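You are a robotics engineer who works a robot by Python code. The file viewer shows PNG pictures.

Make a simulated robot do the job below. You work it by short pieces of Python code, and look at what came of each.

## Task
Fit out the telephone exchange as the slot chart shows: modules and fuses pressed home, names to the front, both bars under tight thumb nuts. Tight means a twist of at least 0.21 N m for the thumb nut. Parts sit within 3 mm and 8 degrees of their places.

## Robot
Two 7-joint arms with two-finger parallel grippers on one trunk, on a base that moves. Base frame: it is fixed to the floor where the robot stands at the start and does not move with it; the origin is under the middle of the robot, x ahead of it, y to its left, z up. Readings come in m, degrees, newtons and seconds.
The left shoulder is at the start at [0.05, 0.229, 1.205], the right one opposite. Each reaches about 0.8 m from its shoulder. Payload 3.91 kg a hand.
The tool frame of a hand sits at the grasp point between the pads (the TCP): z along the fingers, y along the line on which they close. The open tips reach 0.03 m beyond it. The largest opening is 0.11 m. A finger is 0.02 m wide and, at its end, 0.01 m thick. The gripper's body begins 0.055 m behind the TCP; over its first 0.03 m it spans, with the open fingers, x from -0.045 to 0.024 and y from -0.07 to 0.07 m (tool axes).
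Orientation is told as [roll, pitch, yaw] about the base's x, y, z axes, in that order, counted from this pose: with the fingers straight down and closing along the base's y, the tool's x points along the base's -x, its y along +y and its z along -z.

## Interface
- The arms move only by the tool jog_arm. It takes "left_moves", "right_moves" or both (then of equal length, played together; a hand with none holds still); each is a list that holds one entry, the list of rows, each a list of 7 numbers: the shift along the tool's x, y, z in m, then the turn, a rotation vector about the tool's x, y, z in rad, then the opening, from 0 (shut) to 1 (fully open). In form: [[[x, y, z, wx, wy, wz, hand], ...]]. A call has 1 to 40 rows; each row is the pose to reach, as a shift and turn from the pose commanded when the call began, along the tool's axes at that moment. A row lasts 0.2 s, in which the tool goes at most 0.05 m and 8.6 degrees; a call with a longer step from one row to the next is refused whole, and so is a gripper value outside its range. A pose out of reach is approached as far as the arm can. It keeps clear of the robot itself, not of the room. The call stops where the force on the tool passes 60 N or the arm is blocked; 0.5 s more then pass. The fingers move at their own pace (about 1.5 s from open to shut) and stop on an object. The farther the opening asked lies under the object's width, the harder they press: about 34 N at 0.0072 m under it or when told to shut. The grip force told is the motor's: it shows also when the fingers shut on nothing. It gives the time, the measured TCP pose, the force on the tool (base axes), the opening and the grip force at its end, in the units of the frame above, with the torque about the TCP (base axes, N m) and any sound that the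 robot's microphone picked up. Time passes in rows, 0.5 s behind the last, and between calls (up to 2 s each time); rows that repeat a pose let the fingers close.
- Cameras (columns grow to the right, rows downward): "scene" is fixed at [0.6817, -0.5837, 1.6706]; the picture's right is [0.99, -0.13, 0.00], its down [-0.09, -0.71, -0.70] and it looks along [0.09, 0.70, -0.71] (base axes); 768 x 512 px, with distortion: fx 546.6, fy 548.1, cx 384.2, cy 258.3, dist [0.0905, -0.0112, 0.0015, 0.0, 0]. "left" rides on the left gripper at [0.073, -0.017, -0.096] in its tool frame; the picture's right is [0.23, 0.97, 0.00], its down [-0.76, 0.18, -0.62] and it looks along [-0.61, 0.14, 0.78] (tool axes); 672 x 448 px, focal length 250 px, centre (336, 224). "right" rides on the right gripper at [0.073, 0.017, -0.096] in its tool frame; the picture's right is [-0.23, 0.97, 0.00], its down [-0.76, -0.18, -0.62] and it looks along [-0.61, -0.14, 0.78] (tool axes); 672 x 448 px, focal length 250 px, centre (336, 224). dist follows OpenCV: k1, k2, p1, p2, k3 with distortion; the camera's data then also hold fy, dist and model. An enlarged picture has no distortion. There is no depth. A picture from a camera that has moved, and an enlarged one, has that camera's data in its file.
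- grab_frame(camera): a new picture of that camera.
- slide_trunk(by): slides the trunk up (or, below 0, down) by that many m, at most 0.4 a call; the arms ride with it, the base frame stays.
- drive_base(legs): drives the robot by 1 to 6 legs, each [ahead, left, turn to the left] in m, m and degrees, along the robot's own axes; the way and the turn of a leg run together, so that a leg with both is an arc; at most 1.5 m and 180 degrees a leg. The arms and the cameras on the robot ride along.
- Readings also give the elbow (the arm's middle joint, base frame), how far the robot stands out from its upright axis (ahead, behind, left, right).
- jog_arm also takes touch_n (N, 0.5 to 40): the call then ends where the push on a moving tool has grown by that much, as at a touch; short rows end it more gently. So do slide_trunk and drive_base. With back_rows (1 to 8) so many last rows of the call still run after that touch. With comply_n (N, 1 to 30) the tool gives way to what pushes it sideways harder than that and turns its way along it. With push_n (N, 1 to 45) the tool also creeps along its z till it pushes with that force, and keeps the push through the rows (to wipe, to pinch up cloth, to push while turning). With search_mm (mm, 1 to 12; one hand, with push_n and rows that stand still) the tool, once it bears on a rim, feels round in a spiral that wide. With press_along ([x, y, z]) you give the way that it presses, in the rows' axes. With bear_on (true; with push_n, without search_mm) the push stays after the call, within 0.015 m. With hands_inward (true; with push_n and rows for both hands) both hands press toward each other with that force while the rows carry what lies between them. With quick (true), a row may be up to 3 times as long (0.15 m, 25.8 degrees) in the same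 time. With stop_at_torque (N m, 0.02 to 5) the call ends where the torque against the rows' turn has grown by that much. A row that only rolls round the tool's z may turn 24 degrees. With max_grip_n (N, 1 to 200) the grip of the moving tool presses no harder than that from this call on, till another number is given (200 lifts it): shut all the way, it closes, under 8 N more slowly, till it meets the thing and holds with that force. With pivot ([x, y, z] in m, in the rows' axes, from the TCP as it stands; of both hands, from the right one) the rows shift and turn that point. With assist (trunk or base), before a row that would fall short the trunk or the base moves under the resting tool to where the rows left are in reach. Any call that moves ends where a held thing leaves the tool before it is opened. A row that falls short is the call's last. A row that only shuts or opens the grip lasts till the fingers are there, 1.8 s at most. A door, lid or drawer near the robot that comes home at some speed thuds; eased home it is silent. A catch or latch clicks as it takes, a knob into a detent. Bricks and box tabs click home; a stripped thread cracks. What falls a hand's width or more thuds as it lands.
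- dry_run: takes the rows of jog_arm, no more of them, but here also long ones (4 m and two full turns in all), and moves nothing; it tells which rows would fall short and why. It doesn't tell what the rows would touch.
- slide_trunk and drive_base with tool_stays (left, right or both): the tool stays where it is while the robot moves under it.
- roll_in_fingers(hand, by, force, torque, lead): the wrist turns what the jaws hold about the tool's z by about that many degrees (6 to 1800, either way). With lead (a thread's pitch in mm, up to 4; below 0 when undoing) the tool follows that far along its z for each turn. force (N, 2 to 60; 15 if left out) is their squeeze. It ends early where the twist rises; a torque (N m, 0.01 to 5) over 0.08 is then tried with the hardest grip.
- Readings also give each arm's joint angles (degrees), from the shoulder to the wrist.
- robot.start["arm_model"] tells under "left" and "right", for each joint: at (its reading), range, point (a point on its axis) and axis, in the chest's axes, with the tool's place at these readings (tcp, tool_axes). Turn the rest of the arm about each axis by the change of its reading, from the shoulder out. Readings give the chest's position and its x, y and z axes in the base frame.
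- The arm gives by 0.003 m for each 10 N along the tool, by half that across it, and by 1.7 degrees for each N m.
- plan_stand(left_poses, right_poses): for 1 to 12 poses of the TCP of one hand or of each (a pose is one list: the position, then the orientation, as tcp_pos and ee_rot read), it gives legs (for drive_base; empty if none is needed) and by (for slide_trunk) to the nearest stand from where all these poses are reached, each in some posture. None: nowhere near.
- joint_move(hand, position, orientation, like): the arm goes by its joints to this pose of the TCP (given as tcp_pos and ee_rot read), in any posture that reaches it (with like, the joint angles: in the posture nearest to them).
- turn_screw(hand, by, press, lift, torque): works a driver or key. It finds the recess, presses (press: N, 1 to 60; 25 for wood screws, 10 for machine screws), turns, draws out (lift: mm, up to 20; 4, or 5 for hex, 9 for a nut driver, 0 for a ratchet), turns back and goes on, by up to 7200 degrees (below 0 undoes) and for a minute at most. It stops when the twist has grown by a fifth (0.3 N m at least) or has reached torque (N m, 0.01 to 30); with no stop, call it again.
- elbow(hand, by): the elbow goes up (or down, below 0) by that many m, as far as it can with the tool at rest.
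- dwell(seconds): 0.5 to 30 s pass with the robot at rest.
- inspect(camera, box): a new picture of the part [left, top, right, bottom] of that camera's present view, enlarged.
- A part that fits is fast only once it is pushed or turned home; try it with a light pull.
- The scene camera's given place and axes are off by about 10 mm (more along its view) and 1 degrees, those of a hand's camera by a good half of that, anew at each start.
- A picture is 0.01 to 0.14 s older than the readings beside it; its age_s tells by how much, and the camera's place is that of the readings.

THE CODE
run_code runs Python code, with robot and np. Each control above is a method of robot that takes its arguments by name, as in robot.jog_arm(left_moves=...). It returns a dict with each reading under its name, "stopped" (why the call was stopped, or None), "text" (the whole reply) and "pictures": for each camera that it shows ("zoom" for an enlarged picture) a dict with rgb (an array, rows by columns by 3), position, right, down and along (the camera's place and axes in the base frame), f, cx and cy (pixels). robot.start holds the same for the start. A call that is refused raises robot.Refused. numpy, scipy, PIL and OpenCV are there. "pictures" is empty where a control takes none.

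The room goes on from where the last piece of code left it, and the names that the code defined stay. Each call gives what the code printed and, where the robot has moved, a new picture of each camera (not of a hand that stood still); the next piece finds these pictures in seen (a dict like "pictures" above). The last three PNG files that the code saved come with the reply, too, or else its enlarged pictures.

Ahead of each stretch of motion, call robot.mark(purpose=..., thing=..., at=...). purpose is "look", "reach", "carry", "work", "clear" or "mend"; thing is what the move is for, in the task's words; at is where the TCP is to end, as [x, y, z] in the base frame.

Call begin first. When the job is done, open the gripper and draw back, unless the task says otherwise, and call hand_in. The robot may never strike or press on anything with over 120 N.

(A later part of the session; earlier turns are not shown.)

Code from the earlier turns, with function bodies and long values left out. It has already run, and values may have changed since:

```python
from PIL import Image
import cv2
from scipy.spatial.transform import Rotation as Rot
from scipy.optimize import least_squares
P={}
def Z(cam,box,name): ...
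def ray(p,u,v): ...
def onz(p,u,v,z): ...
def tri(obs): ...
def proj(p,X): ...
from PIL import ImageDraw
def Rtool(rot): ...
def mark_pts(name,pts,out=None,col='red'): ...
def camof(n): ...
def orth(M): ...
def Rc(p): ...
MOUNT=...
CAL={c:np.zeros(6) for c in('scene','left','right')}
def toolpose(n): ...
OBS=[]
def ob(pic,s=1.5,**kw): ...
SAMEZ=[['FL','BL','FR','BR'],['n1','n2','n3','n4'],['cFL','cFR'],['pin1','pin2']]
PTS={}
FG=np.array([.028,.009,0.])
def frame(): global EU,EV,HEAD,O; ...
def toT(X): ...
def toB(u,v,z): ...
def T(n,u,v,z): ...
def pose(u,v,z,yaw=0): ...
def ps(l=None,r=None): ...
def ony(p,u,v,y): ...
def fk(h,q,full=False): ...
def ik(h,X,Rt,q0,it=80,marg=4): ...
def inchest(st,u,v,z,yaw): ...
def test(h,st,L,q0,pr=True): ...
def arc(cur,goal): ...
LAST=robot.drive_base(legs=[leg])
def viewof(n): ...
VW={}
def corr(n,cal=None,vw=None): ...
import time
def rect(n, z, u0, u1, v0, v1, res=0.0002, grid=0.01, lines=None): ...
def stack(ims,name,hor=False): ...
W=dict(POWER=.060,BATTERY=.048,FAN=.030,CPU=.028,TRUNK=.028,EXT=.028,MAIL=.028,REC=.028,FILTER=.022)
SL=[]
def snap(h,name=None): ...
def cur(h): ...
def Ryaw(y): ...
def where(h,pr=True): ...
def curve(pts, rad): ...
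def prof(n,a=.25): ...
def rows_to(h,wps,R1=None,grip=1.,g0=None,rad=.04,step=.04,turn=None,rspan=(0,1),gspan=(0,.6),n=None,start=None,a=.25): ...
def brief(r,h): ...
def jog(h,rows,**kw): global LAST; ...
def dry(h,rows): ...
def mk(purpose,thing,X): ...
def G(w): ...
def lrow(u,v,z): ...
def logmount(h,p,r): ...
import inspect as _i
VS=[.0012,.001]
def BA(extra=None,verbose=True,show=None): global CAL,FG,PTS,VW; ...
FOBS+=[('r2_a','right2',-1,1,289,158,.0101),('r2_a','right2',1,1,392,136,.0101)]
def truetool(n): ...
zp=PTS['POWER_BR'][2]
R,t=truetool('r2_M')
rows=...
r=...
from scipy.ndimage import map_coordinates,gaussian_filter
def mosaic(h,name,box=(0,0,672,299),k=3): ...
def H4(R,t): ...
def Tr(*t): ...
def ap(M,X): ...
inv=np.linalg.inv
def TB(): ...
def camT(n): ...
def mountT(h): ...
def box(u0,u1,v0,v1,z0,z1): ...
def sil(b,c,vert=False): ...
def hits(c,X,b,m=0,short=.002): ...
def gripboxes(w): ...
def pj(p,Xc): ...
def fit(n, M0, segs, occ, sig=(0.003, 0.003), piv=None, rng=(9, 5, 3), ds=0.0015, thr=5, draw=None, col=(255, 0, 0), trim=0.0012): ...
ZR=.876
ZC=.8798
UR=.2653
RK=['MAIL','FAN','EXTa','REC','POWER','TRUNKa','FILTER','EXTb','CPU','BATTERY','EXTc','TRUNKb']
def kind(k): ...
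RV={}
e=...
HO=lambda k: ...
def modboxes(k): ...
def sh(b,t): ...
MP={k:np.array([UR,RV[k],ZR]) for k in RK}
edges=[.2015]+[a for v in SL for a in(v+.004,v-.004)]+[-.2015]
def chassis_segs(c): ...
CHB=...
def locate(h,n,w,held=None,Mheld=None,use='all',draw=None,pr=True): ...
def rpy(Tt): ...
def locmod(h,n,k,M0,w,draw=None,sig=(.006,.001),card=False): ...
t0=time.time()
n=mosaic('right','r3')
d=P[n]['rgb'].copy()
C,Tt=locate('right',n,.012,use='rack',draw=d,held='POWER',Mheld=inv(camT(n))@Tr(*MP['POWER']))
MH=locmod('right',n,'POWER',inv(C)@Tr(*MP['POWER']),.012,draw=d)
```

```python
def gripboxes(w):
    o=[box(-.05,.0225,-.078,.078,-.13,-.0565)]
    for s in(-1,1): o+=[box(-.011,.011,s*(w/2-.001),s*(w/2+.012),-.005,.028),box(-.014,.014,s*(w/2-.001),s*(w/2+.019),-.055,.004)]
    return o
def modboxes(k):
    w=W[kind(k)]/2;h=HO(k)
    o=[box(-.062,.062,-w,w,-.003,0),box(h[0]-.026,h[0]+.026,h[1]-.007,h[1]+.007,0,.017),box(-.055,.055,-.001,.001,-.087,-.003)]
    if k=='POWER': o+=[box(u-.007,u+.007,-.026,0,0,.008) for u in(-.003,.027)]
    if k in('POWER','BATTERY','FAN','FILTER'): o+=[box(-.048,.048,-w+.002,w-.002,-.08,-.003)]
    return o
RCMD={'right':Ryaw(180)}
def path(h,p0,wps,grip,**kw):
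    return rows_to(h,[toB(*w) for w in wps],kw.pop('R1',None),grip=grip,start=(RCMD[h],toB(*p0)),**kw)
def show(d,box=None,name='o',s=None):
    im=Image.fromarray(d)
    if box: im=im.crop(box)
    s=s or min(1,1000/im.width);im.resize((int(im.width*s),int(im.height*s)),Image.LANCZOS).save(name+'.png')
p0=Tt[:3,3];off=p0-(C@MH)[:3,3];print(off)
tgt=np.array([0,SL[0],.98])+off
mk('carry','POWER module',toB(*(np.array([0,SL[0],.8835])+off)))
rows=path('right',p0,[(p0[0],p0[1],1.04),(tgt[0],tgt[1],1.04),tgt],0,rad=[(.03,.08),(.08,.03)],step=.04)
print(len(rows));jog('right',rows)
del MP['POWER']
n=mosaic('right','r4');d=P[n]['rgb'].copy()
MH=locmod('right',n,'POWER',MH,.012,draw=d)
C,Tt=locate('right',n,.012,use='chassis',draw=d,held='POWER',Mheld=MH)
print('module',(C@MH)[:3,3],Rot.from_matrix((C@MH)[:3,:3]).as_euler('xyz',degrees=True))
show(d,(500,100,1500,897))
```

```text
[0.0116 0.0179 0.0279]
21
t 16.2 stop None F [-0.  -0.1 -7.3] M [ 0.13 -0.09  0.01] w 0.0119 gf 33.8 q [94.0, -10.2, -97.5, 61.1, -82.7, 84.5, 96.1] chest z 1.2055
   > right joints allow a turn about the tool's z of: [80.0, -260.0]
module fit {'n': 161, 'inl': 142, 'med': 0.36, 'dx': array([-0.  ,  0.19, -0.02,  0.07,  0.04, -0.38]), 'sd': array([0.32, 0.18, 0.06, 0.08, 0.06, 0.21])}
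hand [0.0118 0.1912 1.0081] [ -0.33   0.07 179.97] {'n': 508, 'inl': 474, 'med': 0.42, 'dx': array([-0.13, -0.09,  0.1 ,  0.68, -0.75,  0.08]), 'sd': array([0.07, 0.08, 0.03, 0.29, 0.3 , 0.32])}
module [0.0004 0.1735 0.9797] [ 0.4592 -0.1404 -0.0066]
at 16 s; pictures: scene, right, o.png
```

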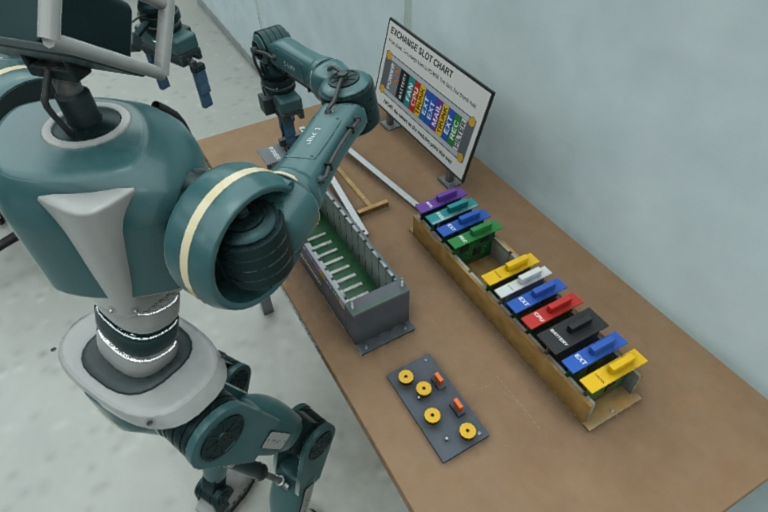

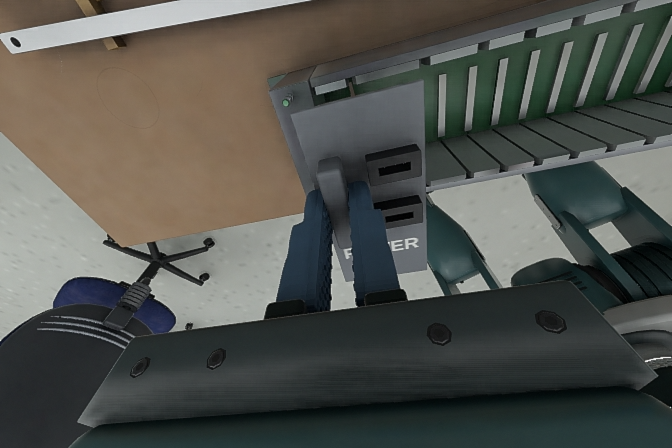

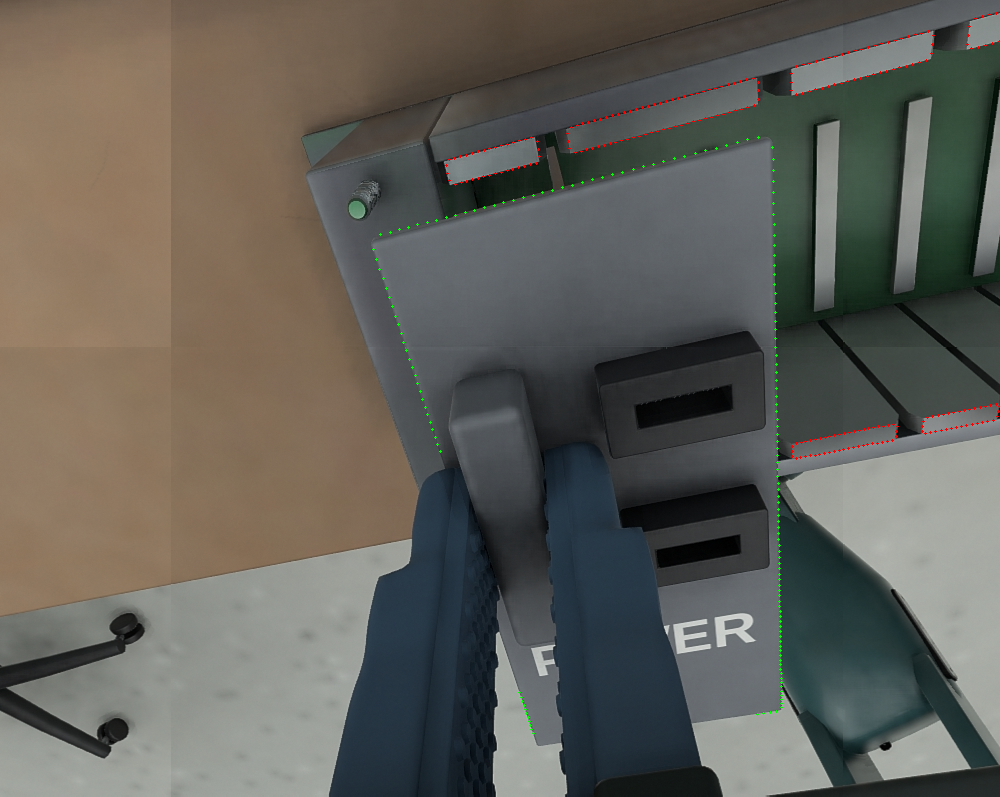

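```python
def cardview(h,C,MH,v,name='o',pr=True):
    base=P[snap(h)];q=pj(base,ap(inv(C),[.053,v,ZC]))
    b=[q[0]-36,q[1]-18,q[0]+36,q[1]+30];r=robot.inspect(camera=h,box=[float(a) for a in b]);p=r['pictures']['zoom'];P['cv']=p
    im=Image.fromarray(np.clip((p['rgb']/255.)**.7*255,0,255).astype(np.uint8));d=ImageDraw.Draw(im)
    def dot(Xc,c): u,w=pj(p,Xc);d.ellipse([u-1.5,w-1.5,u+1.5,w+1.5],fill=c)
    for z in(-.06,-.07,-.08,-.085,-.09):
        for s in(-1,1): dot(ap(MH,[.055,s*.001,z]),'yellow')
    for u in(.05,.056):
        for s in(-1,1): dot(ap(inv(C),[u,v+s*.004,ZC]),'red')
    im.save(name+'.png')
cardview('right',C,MH,SL[0])
Z('left',[225,115,345,205],'l4')
```

```text
at 16 s; pictures: o.png, l4.png
```

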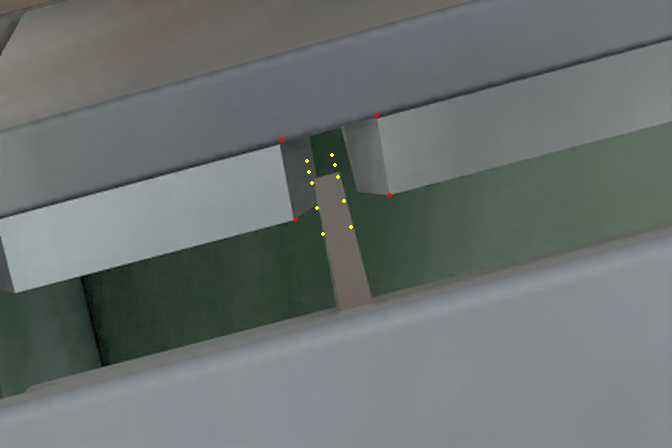

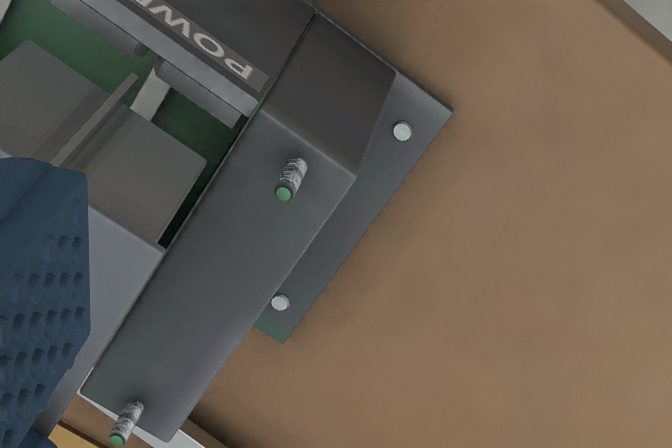

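```python
Mm=C@MH
# front bottom corner of the card, from the left camera
pl=corr('l4',vw={});o_,d_=ray(pl,135,75);o_=toT(o_);d_=np.array([d_@EU,d_@EV,d_[2]])
for z in(.893,.897,.901): print(o_+d_*(z-o_[2])/d_[2])
def insert_rows(h,Mm,Tt,v,zend,rot=True,n=None):
    # straighten the module and set its card over the groove, then go straight down
    Rm=Mm[:3,:3];w=-Rot.from_matrix(Rm).as_rotvec()*(1 if rot else 0);dR=Rot.from_rotvec(w).as_matrix()
    tcp=Tt[:3,3];bot=ap(Mm,[0,0,-.083]);bot2=tcp+dR@(bot-tcp)
    d=np.array([0,v,0])-bot2;d[2]=0;top2=tcp+dR@(Mm[:3,3]-tcp)
    print('card bottom',bot,'shift',d*1000,'turn',np.degrees(w).round(2))
    Rt=TB()[:3,:3].T@RCMD[h];wt=Rt.T@w;dz=zend-top2[2]
    zs=[-.004,-.009]+list(np.linspace(-.009,dz,6)[1:])
    rows=[[float(a) for a in np.r_[Rt.T@(d+[0,0,z]),wt,0]] for z in zs]
    RCMD[h]=RCMD[h]@Rot.from_rotvec(wt).as_matrix()
    return rows
rows=insert_rows('right',Mm,Tt,SL[0],.881)
r=jog('right',rows,touch_n=8)
n=mosaic('right','r5');d=P[n]['rgb'].copy()
MH=locmod('right',n,'POWER',MH,.012,draw=d)
C,Tt=locate('right',n,.012,use='chassis',draw=d,held='POWER',Mheld=MH)
print('module',(C@MH)[:3,3],Rot.from_matrix((C@MH)[:3,:3]).as_euler('xyz',degrees=True))
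show(d,(500,100,1700,897))
```

```text
[-0.0529  0.1733  0.893 ]
[-0.0549  0.1736  0.897 ]
[-0.0568  0.1739  0.901 ]
card bottom [0.0006 0.1742 0.8967] shift [-0.2828 -0.2973  0.    ] turn [-0.46  0.14  0.01]
t 20.6 stop None F [-0.2  3.2 -5.2] M [ 0.12 -0.17 -0.01] w 0.0117 gf 33.8 q [84.3, -12.3, -103.6, 56.2, -87.6, 76.7, 94.4] chest z 1.2056
   > right joints allow a turn about the tool's z of: [80.0, -260.0]
   > heard: snap
module fit {'n': 161, 'inl': 148, 'med': 0.12, 'dx': array([ 0.08, -0.14,  0.04, -0.08,  0.13,  0.19]), 'sd': array([0.31, 0.2 , 0.06, 0.06, 0.06, 0.2 ])}
hand [0.0119 0.1912 0.9117] [  0.15  -0.19 179.95] {'n': 281, 'inl': 212, 'med': 0.31, 'dx': array([-0.08, -0.03,  0.07,  0.49, -0.21, -0.11]), 'sd': array([0.07, 0.08, 0.05, 0.18, 0.25, 0.27])}
module [0.0003 0.1735 0.8837] [ 0.0581 -0.0239  0.0146]
at 21 s; pictures: scene, right, o.png
```

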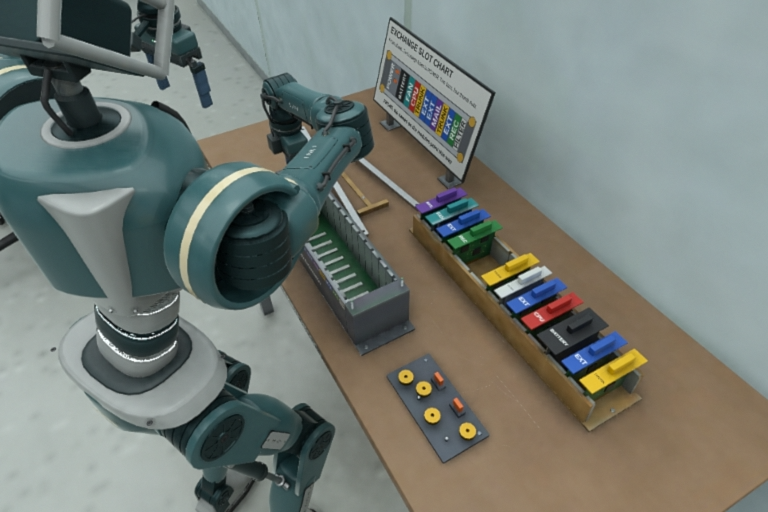

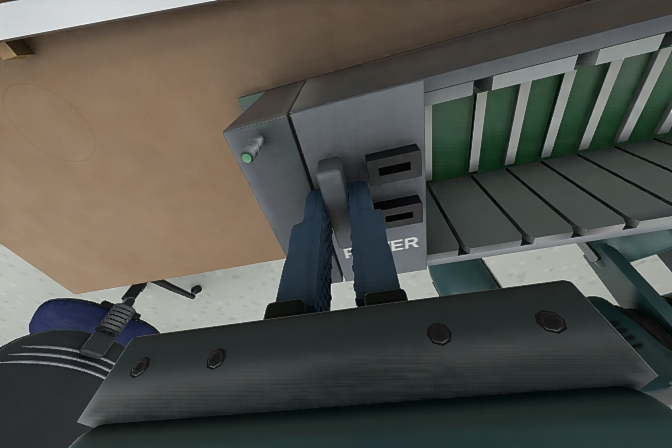

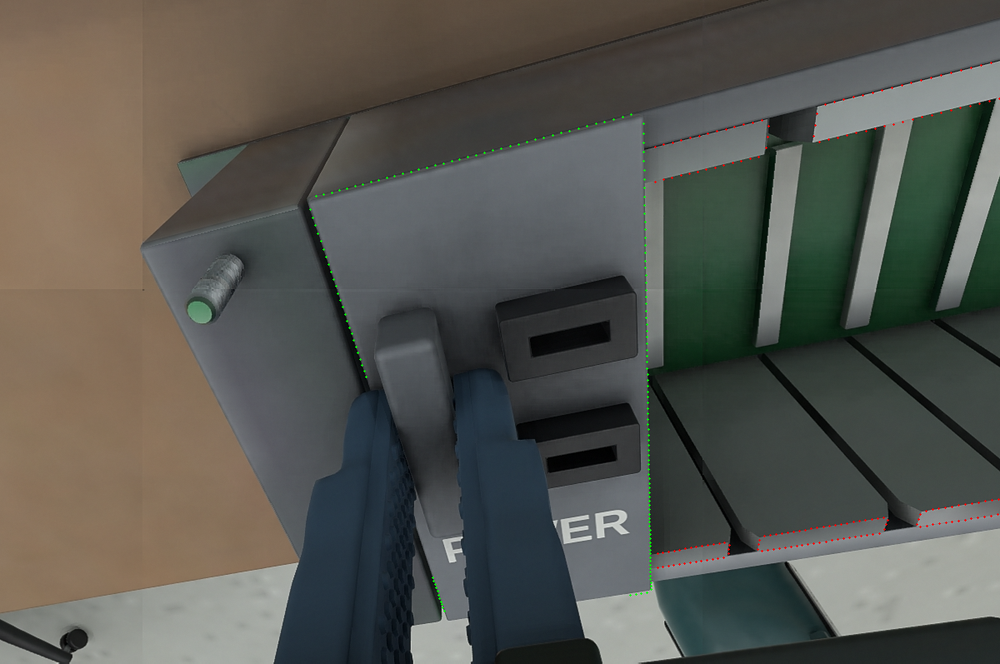

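```python
print(toT(LAST['right_tcp_pos']))
mk('work','POWER module',toB(.012,.191,.911))
r=jog('right',[[0,0,0,0,0,0,0]]*3,push_n=18);print(toT(LAST['right_tcp_pos']))
n=mosaic('right','r5');d=P[n]['rgb'].copy()
MH=locmod('right',n,'POWER',MH,.012,draw=d)
C,Tt=locate('right',n,.012,use='chassis',draw=d,held='POWER',Mheld=MH)
print('module',(C@MH)[:3,3],Rot.from_matrix((C@MH)[:3,:3]).as_euler('xyz',degrees=True))
Z('left',[215,115,315,195],'l4');Z('right',[380,65,470,125],'r5z')
```

```text
[0.0115 0.1902 0.911 ]
t 21.4 stop None F [-0.4  3.6 12. ] M [ 0.06 -0.02 -0.01] w 0.0119 gf 34.3 q [84.1, -12.6, -103.6, 55.6, -87.5, 76.8, 94.1] chest z 1.2052
   > right joints allow a turn about the tool's z of: [80.0, -260.0]
[0.0115 0.1902 0.911 ]
module fit {'n': 160, 'inl': 146, 'med': 0.11, 'dx': array([ 0.07, -0.08,  0.  ,  0.01, -0.01,  0.  ]), 'sd': array([0.31, 0.2 , 0.06, 0.06, 0.06, 0.2 ])}
hand [0.0119 0.1912 0.9117] [  0.16  -0.2  179.95] {'n': 281, 'inl': 215, 'med': 0.28, 'dx': array([-0.07, -0.04,  0.07,  0.46, -0.21, -0.1 ]), 'sd': array([0.07, 0.08, 0.05, 0.18, 0.25, 0.27])}
module [0.0003 0.1734 0.8836] [ 0.1212 -0.101   0.0102]
at 21 s; pictures: scene, l4.png, r5z.png
```

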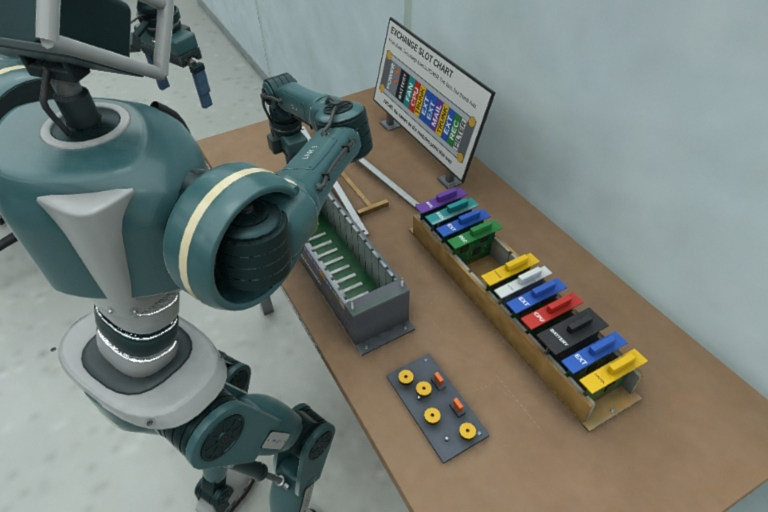

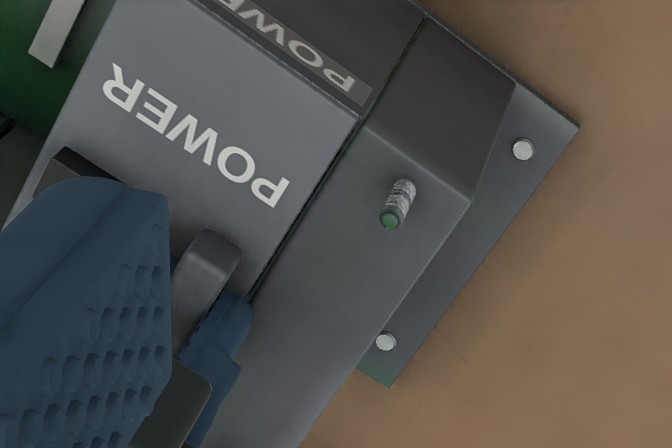

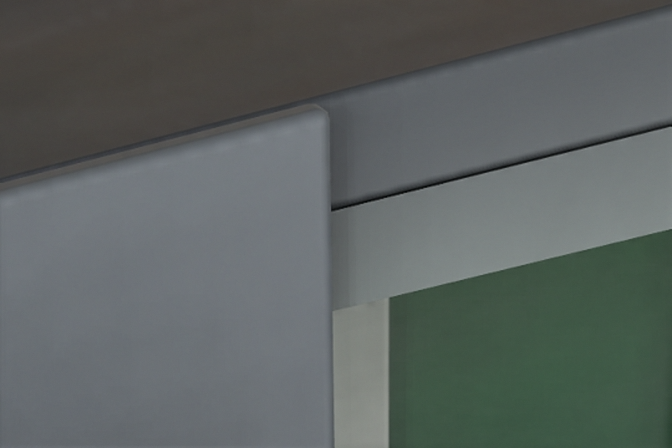

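```python
ZS=.8837;MP['POWER']=np.array([0.0003,.1734,ZS])
def cmdpos(h,Tt,r=None):
    F=np.array((r or LAST)[h+'_force']);F=np.array([F@EU,F@EV,F[2]])
    return Tt[:3,3]-F*np.array([.00015,.00015,.0003])
def release(h,Tt,what,w=.016,up=.03):
    pc=cmdpos(h,Tt);pa=Tt[:3,3];Rt=TB()[:3,:3].T@RCMD[h];d=Rt.T@(pa-pc)
    mk('clear',what,toB(*(pa+[0,0,up])))
    jog(h,[list(map(float,d))+[0,0,0,0],list(map(float,d))+[0,0,0,G(w)]])
    return pa.copy()
def reach(k,p0,w0=.016,w=.03):
    g=MP[k]+HO(k)+[0,0,.030]
    mk('reach',kind(k)+' module',toB(*g))
    rows=path('right',p0,[(p0[0],p0[1],.98),(g[0],g[1],.98),g],G(w),g0=G(w0),gspan=(.3,.6),R1=Ryaw(180),rspan=(.2,.8),rad=[(.04,.08),(.08,.045)],step=.045)
    RCMD['right']=Ryaw(180);print('rows',len(rows))
    return jog('right',rows)
def look_rack(k,w=.03):
    global C,Tt,MH
    n=mosaic('right','rr');d=P[n]['rgb'].copy()
    C,Tt=locate('right',n,w,use='rack',draw=d)
    MH=locmod('right',n,k,inv(C)@Tr(*MP[k]),w,draw=d,sig=(.003,.001))
    print('module',(C@MH)[:3,3]-MP[k],Rot.from_matrix((C@MH)[:3,:3]).as_euler('xyz',degrees=True).round(2))
    return d
p0=release('right',Tt,'POWER module')
reach('BATTERY',p0)
d=look_rack('BATTERY');show(d,(500,100,1500,897))
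```

```text
t 22.1 stop None F [-0.8  0.9  8.6] M [ 0.06 -0.02 -0.04] w 0.0149 gf 0.1 q [84.2, -12.2, -103.6, 56.3, -87.8, 76.4, 94.4] chest z 1.205
   > right joints allow a turn about the tool's z of: [80.0, -260.0]
rows 24
t 27.2 stop None F [-2.  -0.2  6.5] M [-0.05  0.05 -0.02] w 0.03 gf 0.0 q [85.0, 74.1, -106.4, 66.9, -82.8, 70.2, 17.2] chest z 1.208
   > right joints allow a turn about the tool's z of: [150.0, -190.0]
hand [ 0.2779 -0.4618  0.9039] [  0.2   -0.07 179.99] {'n': 811, 'inl': 707, 'med': 0.56, 'dx': array([-0.05, -0.04,  0.05, -1.14, -0.44,  2.34]), 'sd': array([0.02, 0.04, 0.02, 0.09, 0.07, 0.07])}
module fit {'n': 117, 'inl': 110, 'med': 0.35, 'dx': array([ 0.02, -0.23, -0.13, -0.19,  0.29,  0.09]), 'sd': array([0.17, 0.11, 0.08, 0.08, 0.07, 0.2 ])}
module [-0.0002  0.0003  0.    ] [ 0.02 -0.23 -0.13]
at 27 s; pictures: scene, right, o.png
```

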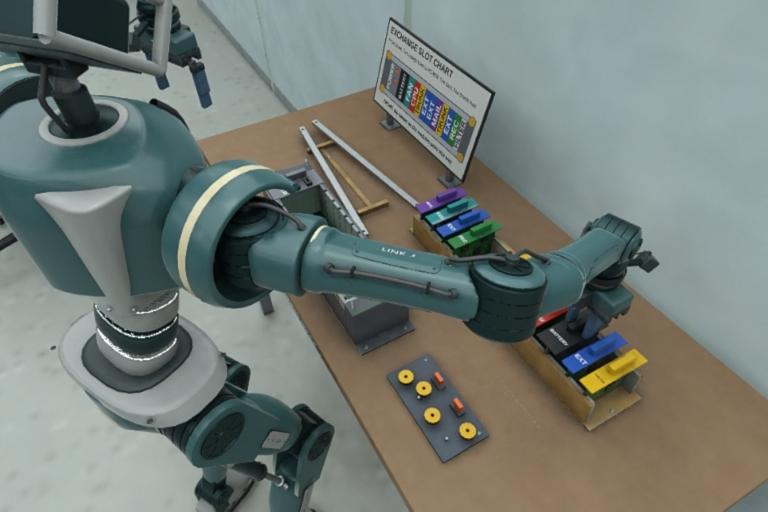

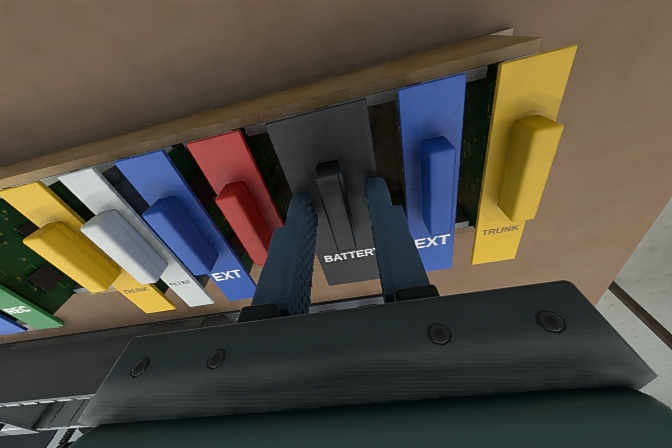

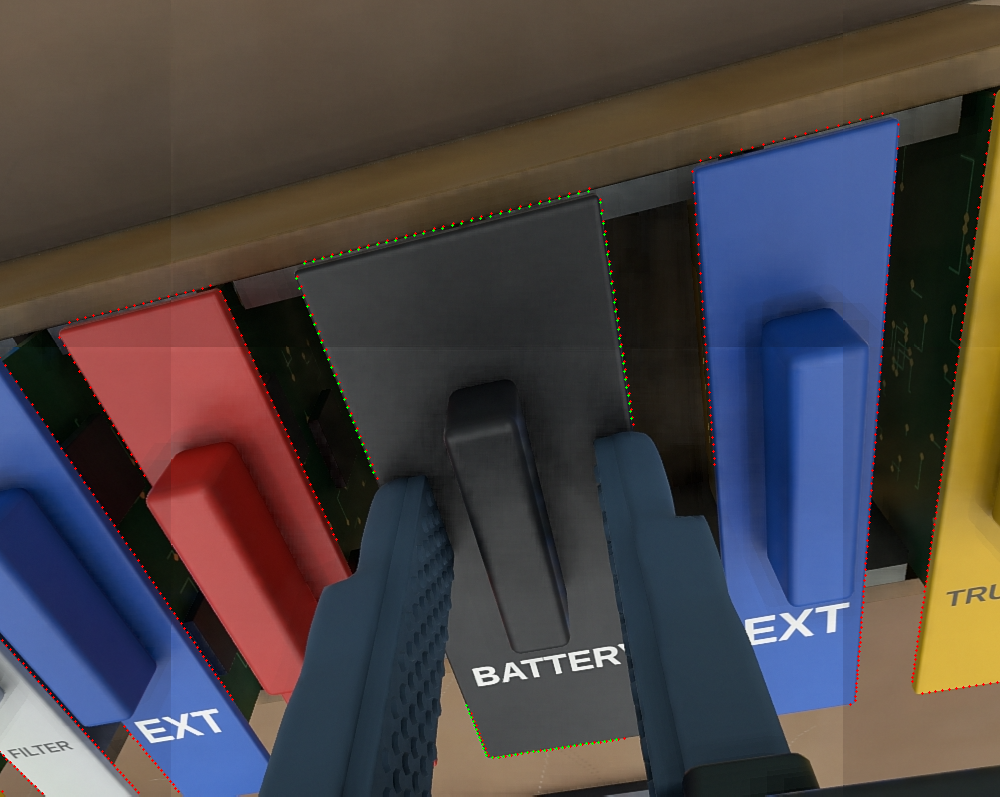

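```python
GZ=.0305
def grasp(k,w=.03):
    global Tt,OFF,MH,PC
    m=(C@MH)[:3,3];g=np.array([m[0],m[1],ZR])+HO(k)+[0,0,GZ];pc=cmdpos('right',Tt) if abs(LAST['right_force'][2])>2 else Tt[:3,3]
    Rt=TB()[:3,:3].T@RCMD['right'];d=list(map(float,Rt.T@(g-pc)));print('grasp shift',((g-pc)*1000).round(1))
    r=jog('right',[d+[0,0,0,G(.02)],d+[0,0,0,0]])
    assert .0095<r['right_width']<.0135 and r['right_grasp_force']>25
    OFF=g-np.array([m[0],m[1],ZR]);PC=g
    T2=Tt.copy();T2[:3,3]=g;MH=inv(T2@mountT('right'))@(C@MH)
def carry(k,i):
    global C,Tt,MH
    p0=PC;tgt=np.array([0,SL[i],.9755])+OFF
    mk('carry',kind(k)+' module',toB(*(np.array([0,SL[i],ZS])+OFF)))
    rows=path('right',p0,[(p0[0],p0[1],1.04),(tgt[0],tgt[1],1.04),tgt],0,rad=[(.035,.08),(.07,.03)],step=.045)
    r=jog('right',rows);MP.pop(k)
    assert r['stopped'] is None
    return look_ch(k,(.006,.002))
def look_ch(k,sig=(.006,.001)):
    global C,Tt,MH
    n=mosaic('right','rc');d=P[n]['rgb'].copy()
    MH=locmod('right',n,k,MH,.012,draw=d,sig=sig)
    C,Tt=locate('right',n,.012,use='chassis+',draw=d,held=k,Mheld=MH)
    print('module',(C@MH)[:3,3],Rot.from_matrix((C@MH)[:3,:3]).as_euler('xyz',degrees=True).round(2))
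    return d
grasp('BATTERY');d=carry('BATTERY',1);show(d,(500,100,1500,897));cardview('right',C,MH,SL[1],'cv')
```

```text
grasp shift [-1.1  1.3  4.6]
t 28.6 stop None F [2.3 0.  0.4] M [-0.03  0.12  0.  ] w 0.0116 gf 34.0 q [85.2, 74.6, -106.3, 68.1, -83.4, 70.2, 17.9] chest z 1.2084
   > right joints allow a turn about the tool's z of: [150.0, -190.0]
t 33.7 stop None F [ 0.  -0.2 -7.5] M [-0.02 -0.11  0.01] w 0.0116 gf 33.9 q [96.1, 4.4, -99.1, 84.2, -83.0, 82.1, 104.3] chest z 1.205
   > right joints allow a turn about the tool's z of: [70.0, -270.0]
module fit {'n': 98, 'inl': 91, 'med': 0.42, 'dx': array([-0.02, -0.09, -0.3 , -0.08,  0.1 ,  2.66]), 'sd': array([0.33, 0.3 , 0.14, 0.09, 0.08, 0.29])}
hand [0.0109 0.1167 1.0061] [ -0.14   0.   179.83] {'n': 638, 'inl': 545, 'med': 0.43, 'dx': array([-0.17, -0.06,  0.12,  0.25,  0.23,  0.05]), 'sd': array([0.05, 0.07, 0.02, 0.27, 0.25, 0.17])}
module [-0.0011  0.117   0.9783] [ 0.34 -0.39 -0.58]
at 34 s; pictures: scene, right, o.png, cv.png
```

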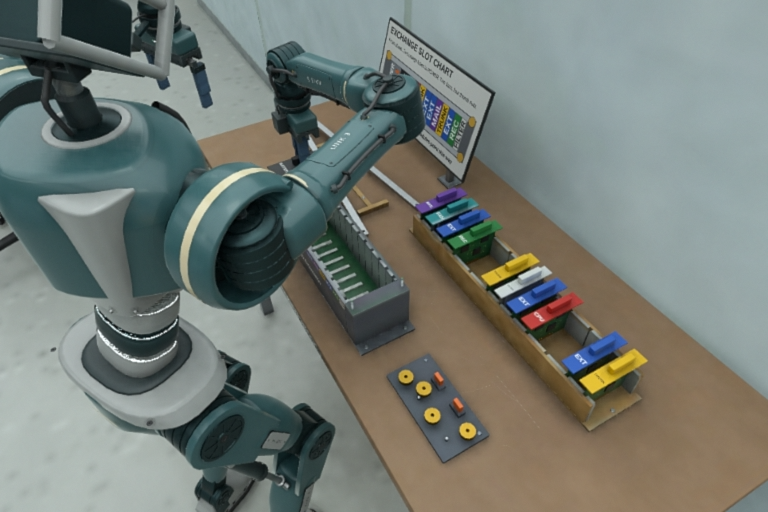

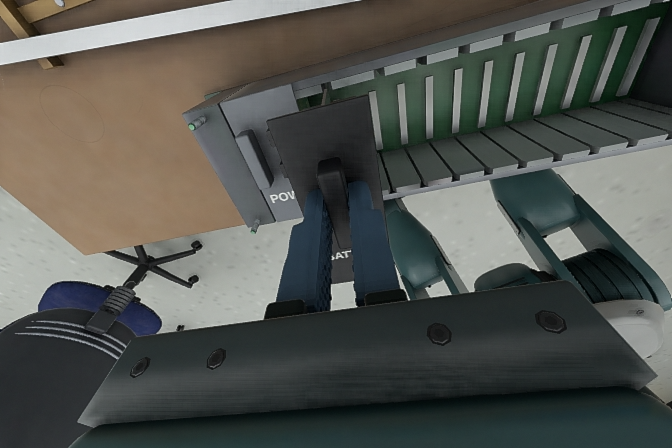

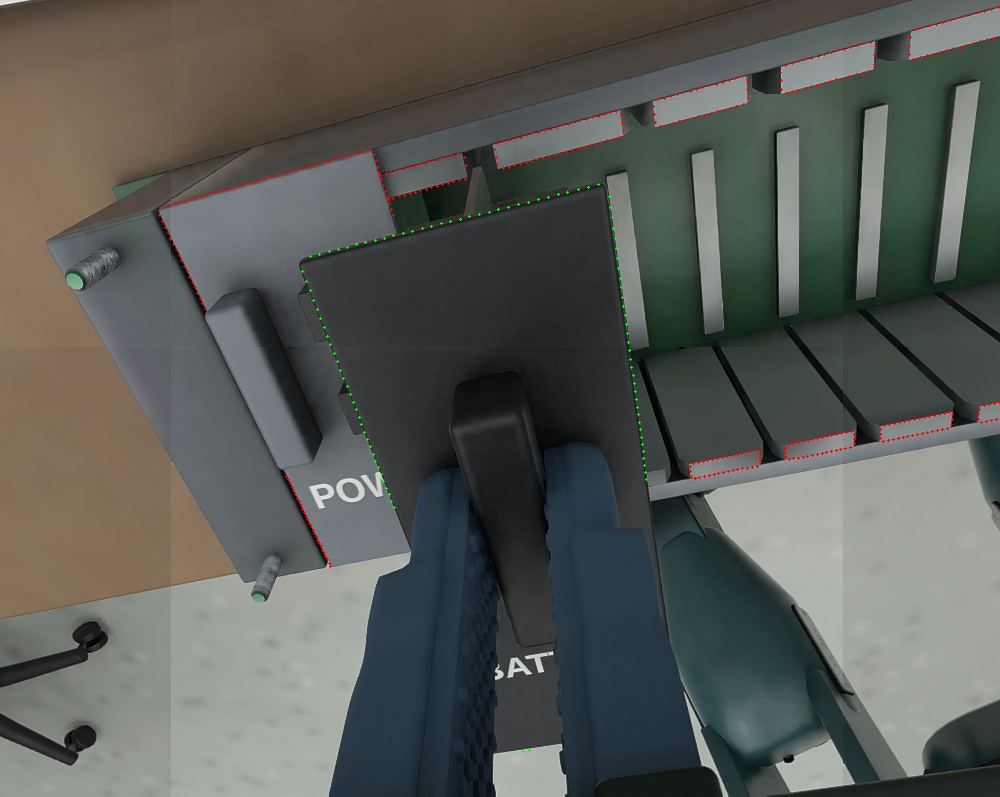

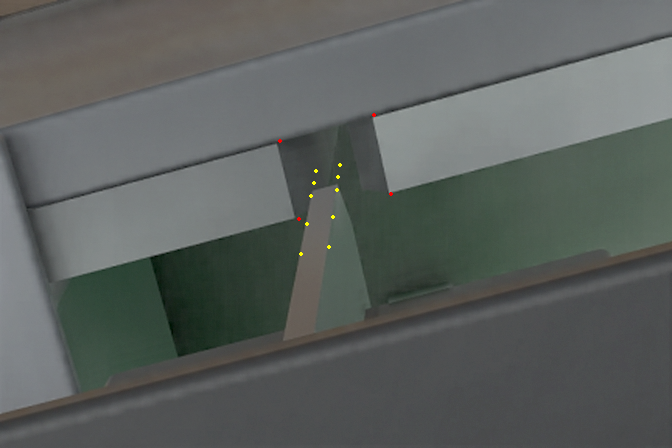

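```python
def insert(k,i,zend=.8765,touch=18,rot=False):
    rows=insert_rows('right',C@MH,Tt,SL[i],zend,rot=rot)
    r=jog('right',rows,touch_n=touch)
    return r,look_ch(k)
r,d=insert('BATTERY',1);show(d,(500,100,1700,897))
```

```text
card bottom [-0.0005  0.1175  0.8953] shift [ 0.5367 -0.5019  0.    ] turn [-0.  0.  0.]
t 38.0 stop None F [ 4.3 -1.4  8.4] M [-0.23  0.02  0.03] w 0.0115 gf 34.0 q [87.2, 2.4, -106.2, 80.3, -90.1, 73.5, 103.9] chest z 1.2062
   > right joints allow a turn about the tool's z of: [70.0, -270.0]
   > heard: snap
module fit {'n': 96, 'inl': 92, 'med': 0.26, 'dx': array([ 0.06,  0.  ,  0.19, -0.24,  0.08, -0.6 ]), 'sd': array([0.33, 0.21, 0.15, 0.08, 0.1 , 0.24])}
hand [0.0122 0.1171 0.9117] [ -0.18   0.13 179.89] {'n': 422, 'inl': 301, 'med': 0.31, 'dx': array([-0.07, -0.01,  0.08, -0.69, -0.61,  0.52]), 'sd': array([0.04, 0.05, 0.02, 0.11, 0.16, 0.1 ])}
module [-0.0001  0.1176  0.8832] [ 0.45 -0.52 -0.34]
at 38 s; pictures: scene, right, o.png
```

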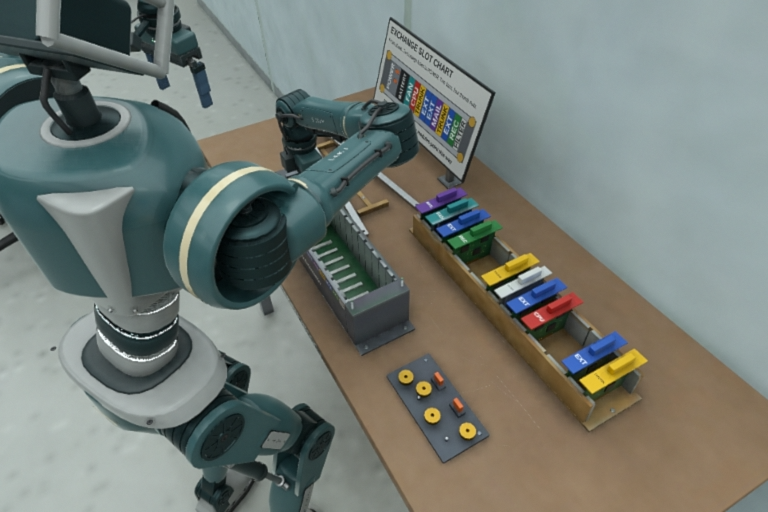

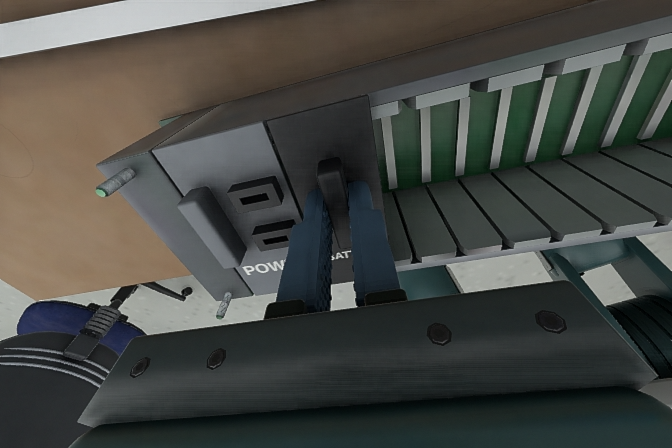

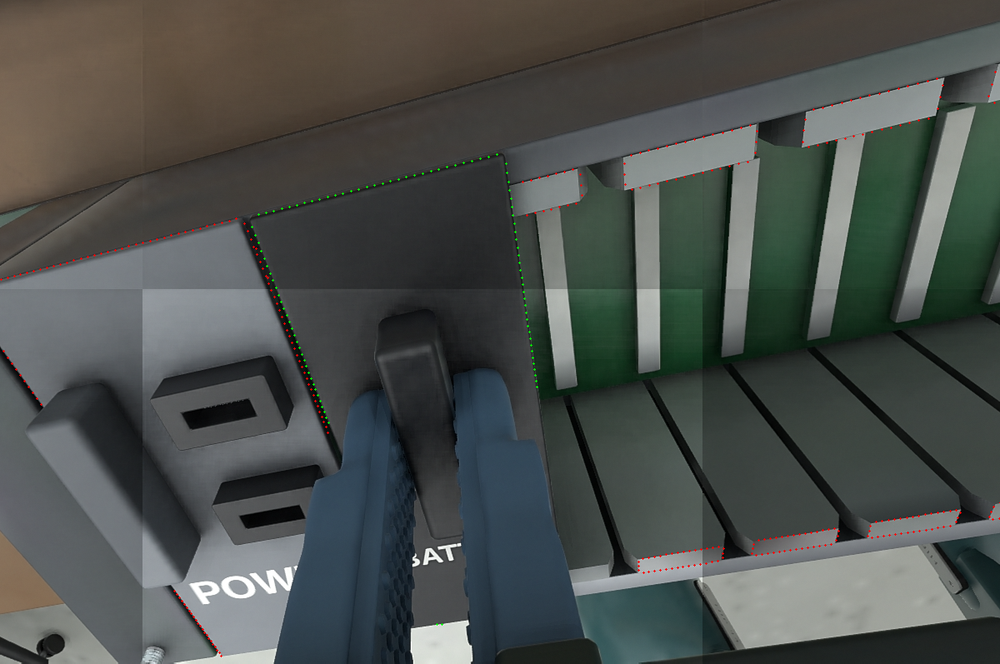

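```python
def Ft(h,r=None): F=np.array((r or LAST)[h+'_force']);return np.array([F@EU,F@EV,F[2]])
def cmdpos(h,Tt,wt=0): return Tt[:3,3]-(Ft(h)+[0,0,wt])*np.array([.00015,.00015,.00042])
def release(h,Tt,what,wt=0,w=.016,up=.03):
    pc=cmdpos(h,Tt,wt);pa=Tt[:3,3];Rt=TB()[:3,:3].T@RCMD[h];d=Rt.T@(pa-pc)
    mk('clear',what,toB(*(pa+[0,0,up])))
    jog(h,[list(map(float,d))+[0,0,0,0],list(map(float,d))+[0,0,0,G(w)]])
    return pa-[0,0,max(0,Ft(h)[2]-1)*.00042]
def reach(k,p0,w0=.016,w=.03):
    g=MP[k]+HO(k)+[0,0,.032]
    mk('reach',kind(k)+' module',toB(*g))
    rows=path('right',p0,[(p0[0],p0[1],.98),(g[0],g[1],.98),g],G(w),g0=G(w0),gspan=(.3,.6),R1=Ryaw(180),rspan=(.2,.8),rad=[(.04,.08),(.08,.045)],step=.045)
    RCMD['right']=Ryaw(180)
    r=jog('right',rows);assert r['stopped'] is None
def seated(k,i):
    m=(C@MH)[:3,3];MP[k]=np.array([0,SL[i],ZS])
seated('BATTERY',1)
p0=release('right',Tt,'BATTERY module',wt=7.5)
reach('FAN',p0);d=look_rack('FAN')
assert np.abs(Tt[:3,3]-MP['FAN']-HO('FAN')-[0,0,GZ]).max()<.005
grasp('FAN');d=carry('FAN',2);WT=-Ft('right')[2];show(d,(500,100,1500,897),s=.7);cardview('right',C,MH,SL[2],'cv')
```

```text
t 38.7 stop None F [-0.6  1.3  2.1] M [-0.01  0.03  0.02] w 0.0161 gf 0.2 q [87.3, 2.3, -106.2, 80.6, -90.2, 73.4, 104.2] chest z 1.2058
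   > right joints allow a turn about the tool's z of: [80.0, -270.0]
t 41.7 stop None F [-0.6  0.  -0.7] M [-0.   -0.01  0.01] w 0.0296 gf 0.1 q [86.0, 30.5, -104.9, 60.0, -84.3, 73.7, 54.6] chest z 1.2028
   > right joints allow a turn about the tool's z of: [120.0, -220.0]
hand [ 0.2764 -0.0901  0.9053] [ -0.17  -0.3  179.86] {'n': 507, 'inl': 462, 'med': 0.65, 'dx': array([-0.17, -0.12,  0.09, -0.78, -0.6 ,  2.06]), 'sd': array([0.04, 0.06, 0.03, 0.14, 0.12, 0.1 ])}
module fit {'n': 123, 'inl': 123, 'med': 0.07, 'dx': array([ 0.  ,  0.01, -0.1 , -0.12,  0.26, -0.43]), 'sd': array([0.17, 0.13, 0.06, 0.09, 0.06, 0.23])}
module [-0.0001  0.0003 -0.0004] [ 0.    0.01 -0.1 ]
grasp shift [0.8 2.6 1.2]
t 42.3 stop None F [ 0.7 -0.2  0.3] M [-0.06  0.   -0.04] w 0.0114 gf 33.9 q [86.1, 29.9, -104.8, 59.4, -84.2, 74.0, 54.5] chest z 1.2027
   > right joints allow a turn about the tool's z of: [120.0, -220.0]
t 45.6 stop None F [ 0.9 -0.7 -1.8] M [-0.01 -0.01  0.  ] w 0.0114 gf 33.8 q [97.9, 11.3, -100.7, 93.8, -82.7, 80.4, 106.6] chest z 1.2055
   > right joints allow a turn about the tool's z of: [90.0, -270.0]
module fit {'n': 79, 'inl': 78, 'med': 0.08, 'dx': array([-0.  ,  0.05, -0.01,  0.17,  0.44, -0.35]), 'sd': array([0.34, 0.26, 0.11, 0.1 , 0.08, 0.35])}
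hand [0.0115 0.0771 1.0079] [ -0.23  -0.17 179.96] {'n': 835, 'inl': 656, 'med': 0.37, 'dx': array([-0.17, -0.08,  0.07, -1.58,  0.55,  0.53]), 'sd': array([0.04, 0.07, 0.02, 0.25, 0.19, 0.15])}
module [-0.0002  0.0776  0.9767] [ 0.06 -0.07 -0.02]
at 46 s; pictures: scene, right, o.png, cv.png
```

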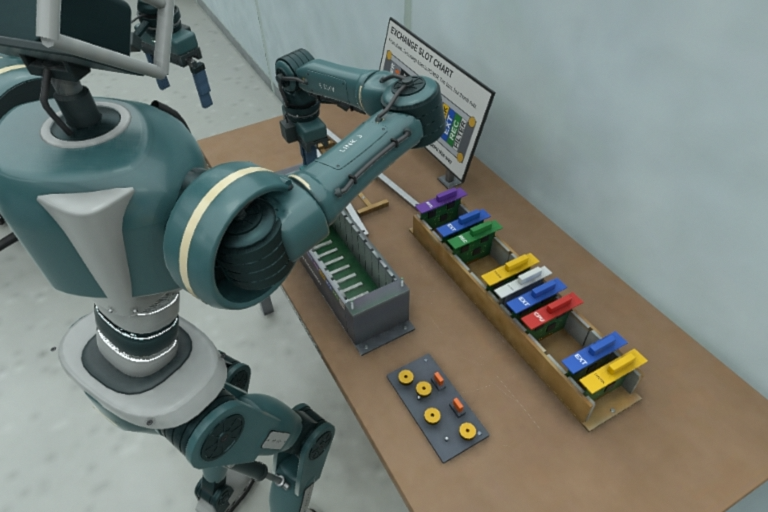

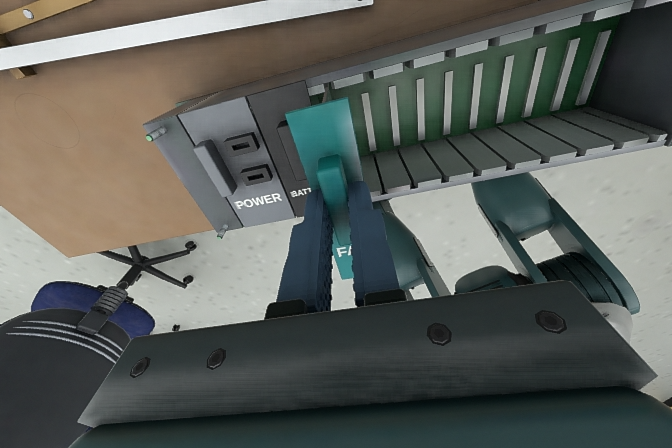

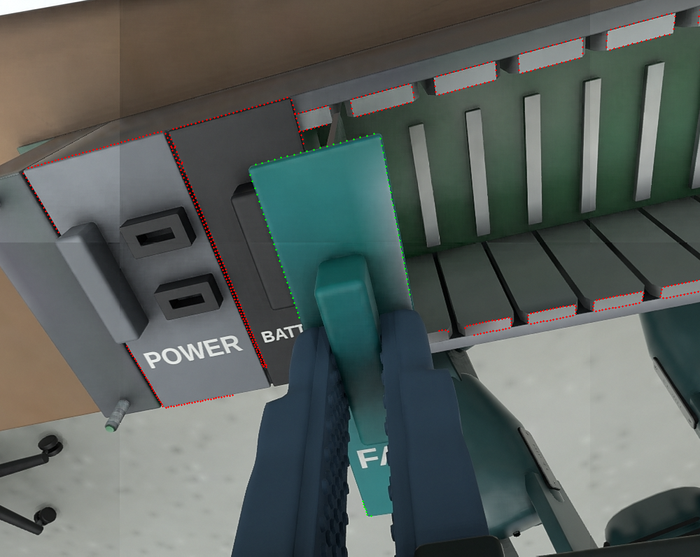

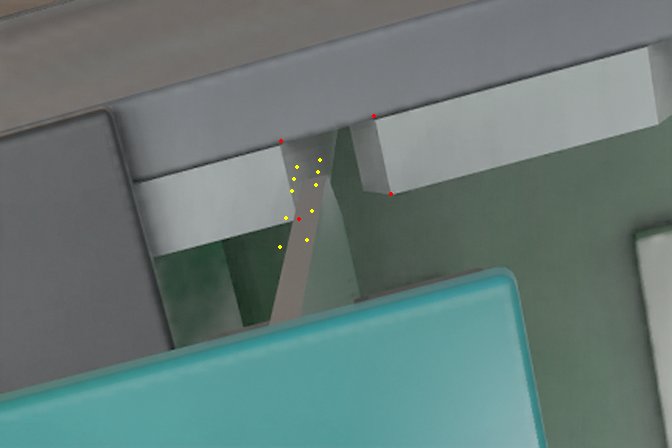

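```python
r,d=insert('FAN',2,zend=.877);show(d,(500,100,1700,897),s=.6)
```

```text
card bottom [-0.0001  0.0777  0.8937] shift [ 0.1107 -1.6579  0.    ] turn [-0.  0.  0.]
t 49.9 stop None F [-0.4  1.7 12.4] M [-0.01  0.09 -0.01] w 0.0114 gf 33.9 q [89.1, 9.7, -108.0, 90.8, -91.0, 71.6, 106.9] chest z 1.208
   > right joints allow a turn about the tool's z of: [60.0, -270.0]
   > heard: snap
module fit {'n': 77, 'inl': 77, 'med': 0.08, 'dx': array([ 0.01, -0.02, -0.  ,  0.06,  0.04,  0.17]), 'sd': array([0.34, 0.25, 0.12, 0.1 , 0.09, 0.33])}
hand [0.0119 0.0742 0.9142] [ -0.4   -0.07 179.96] {'n': 597, 'inl': 323, 'med': 0.29, 'dx': array([-0.11, -0.01,  0.06,  0.4 ,  0.1 , -0.79]), 'sd': array([0.05, 0.08, 0.02, 0.14, 0.22, 0.21])}
module [0.0003 0.0748 0.883 ] [ 0.23 -0.2  -0.02]
at 50 s; pictures: scene, right, o.png
```

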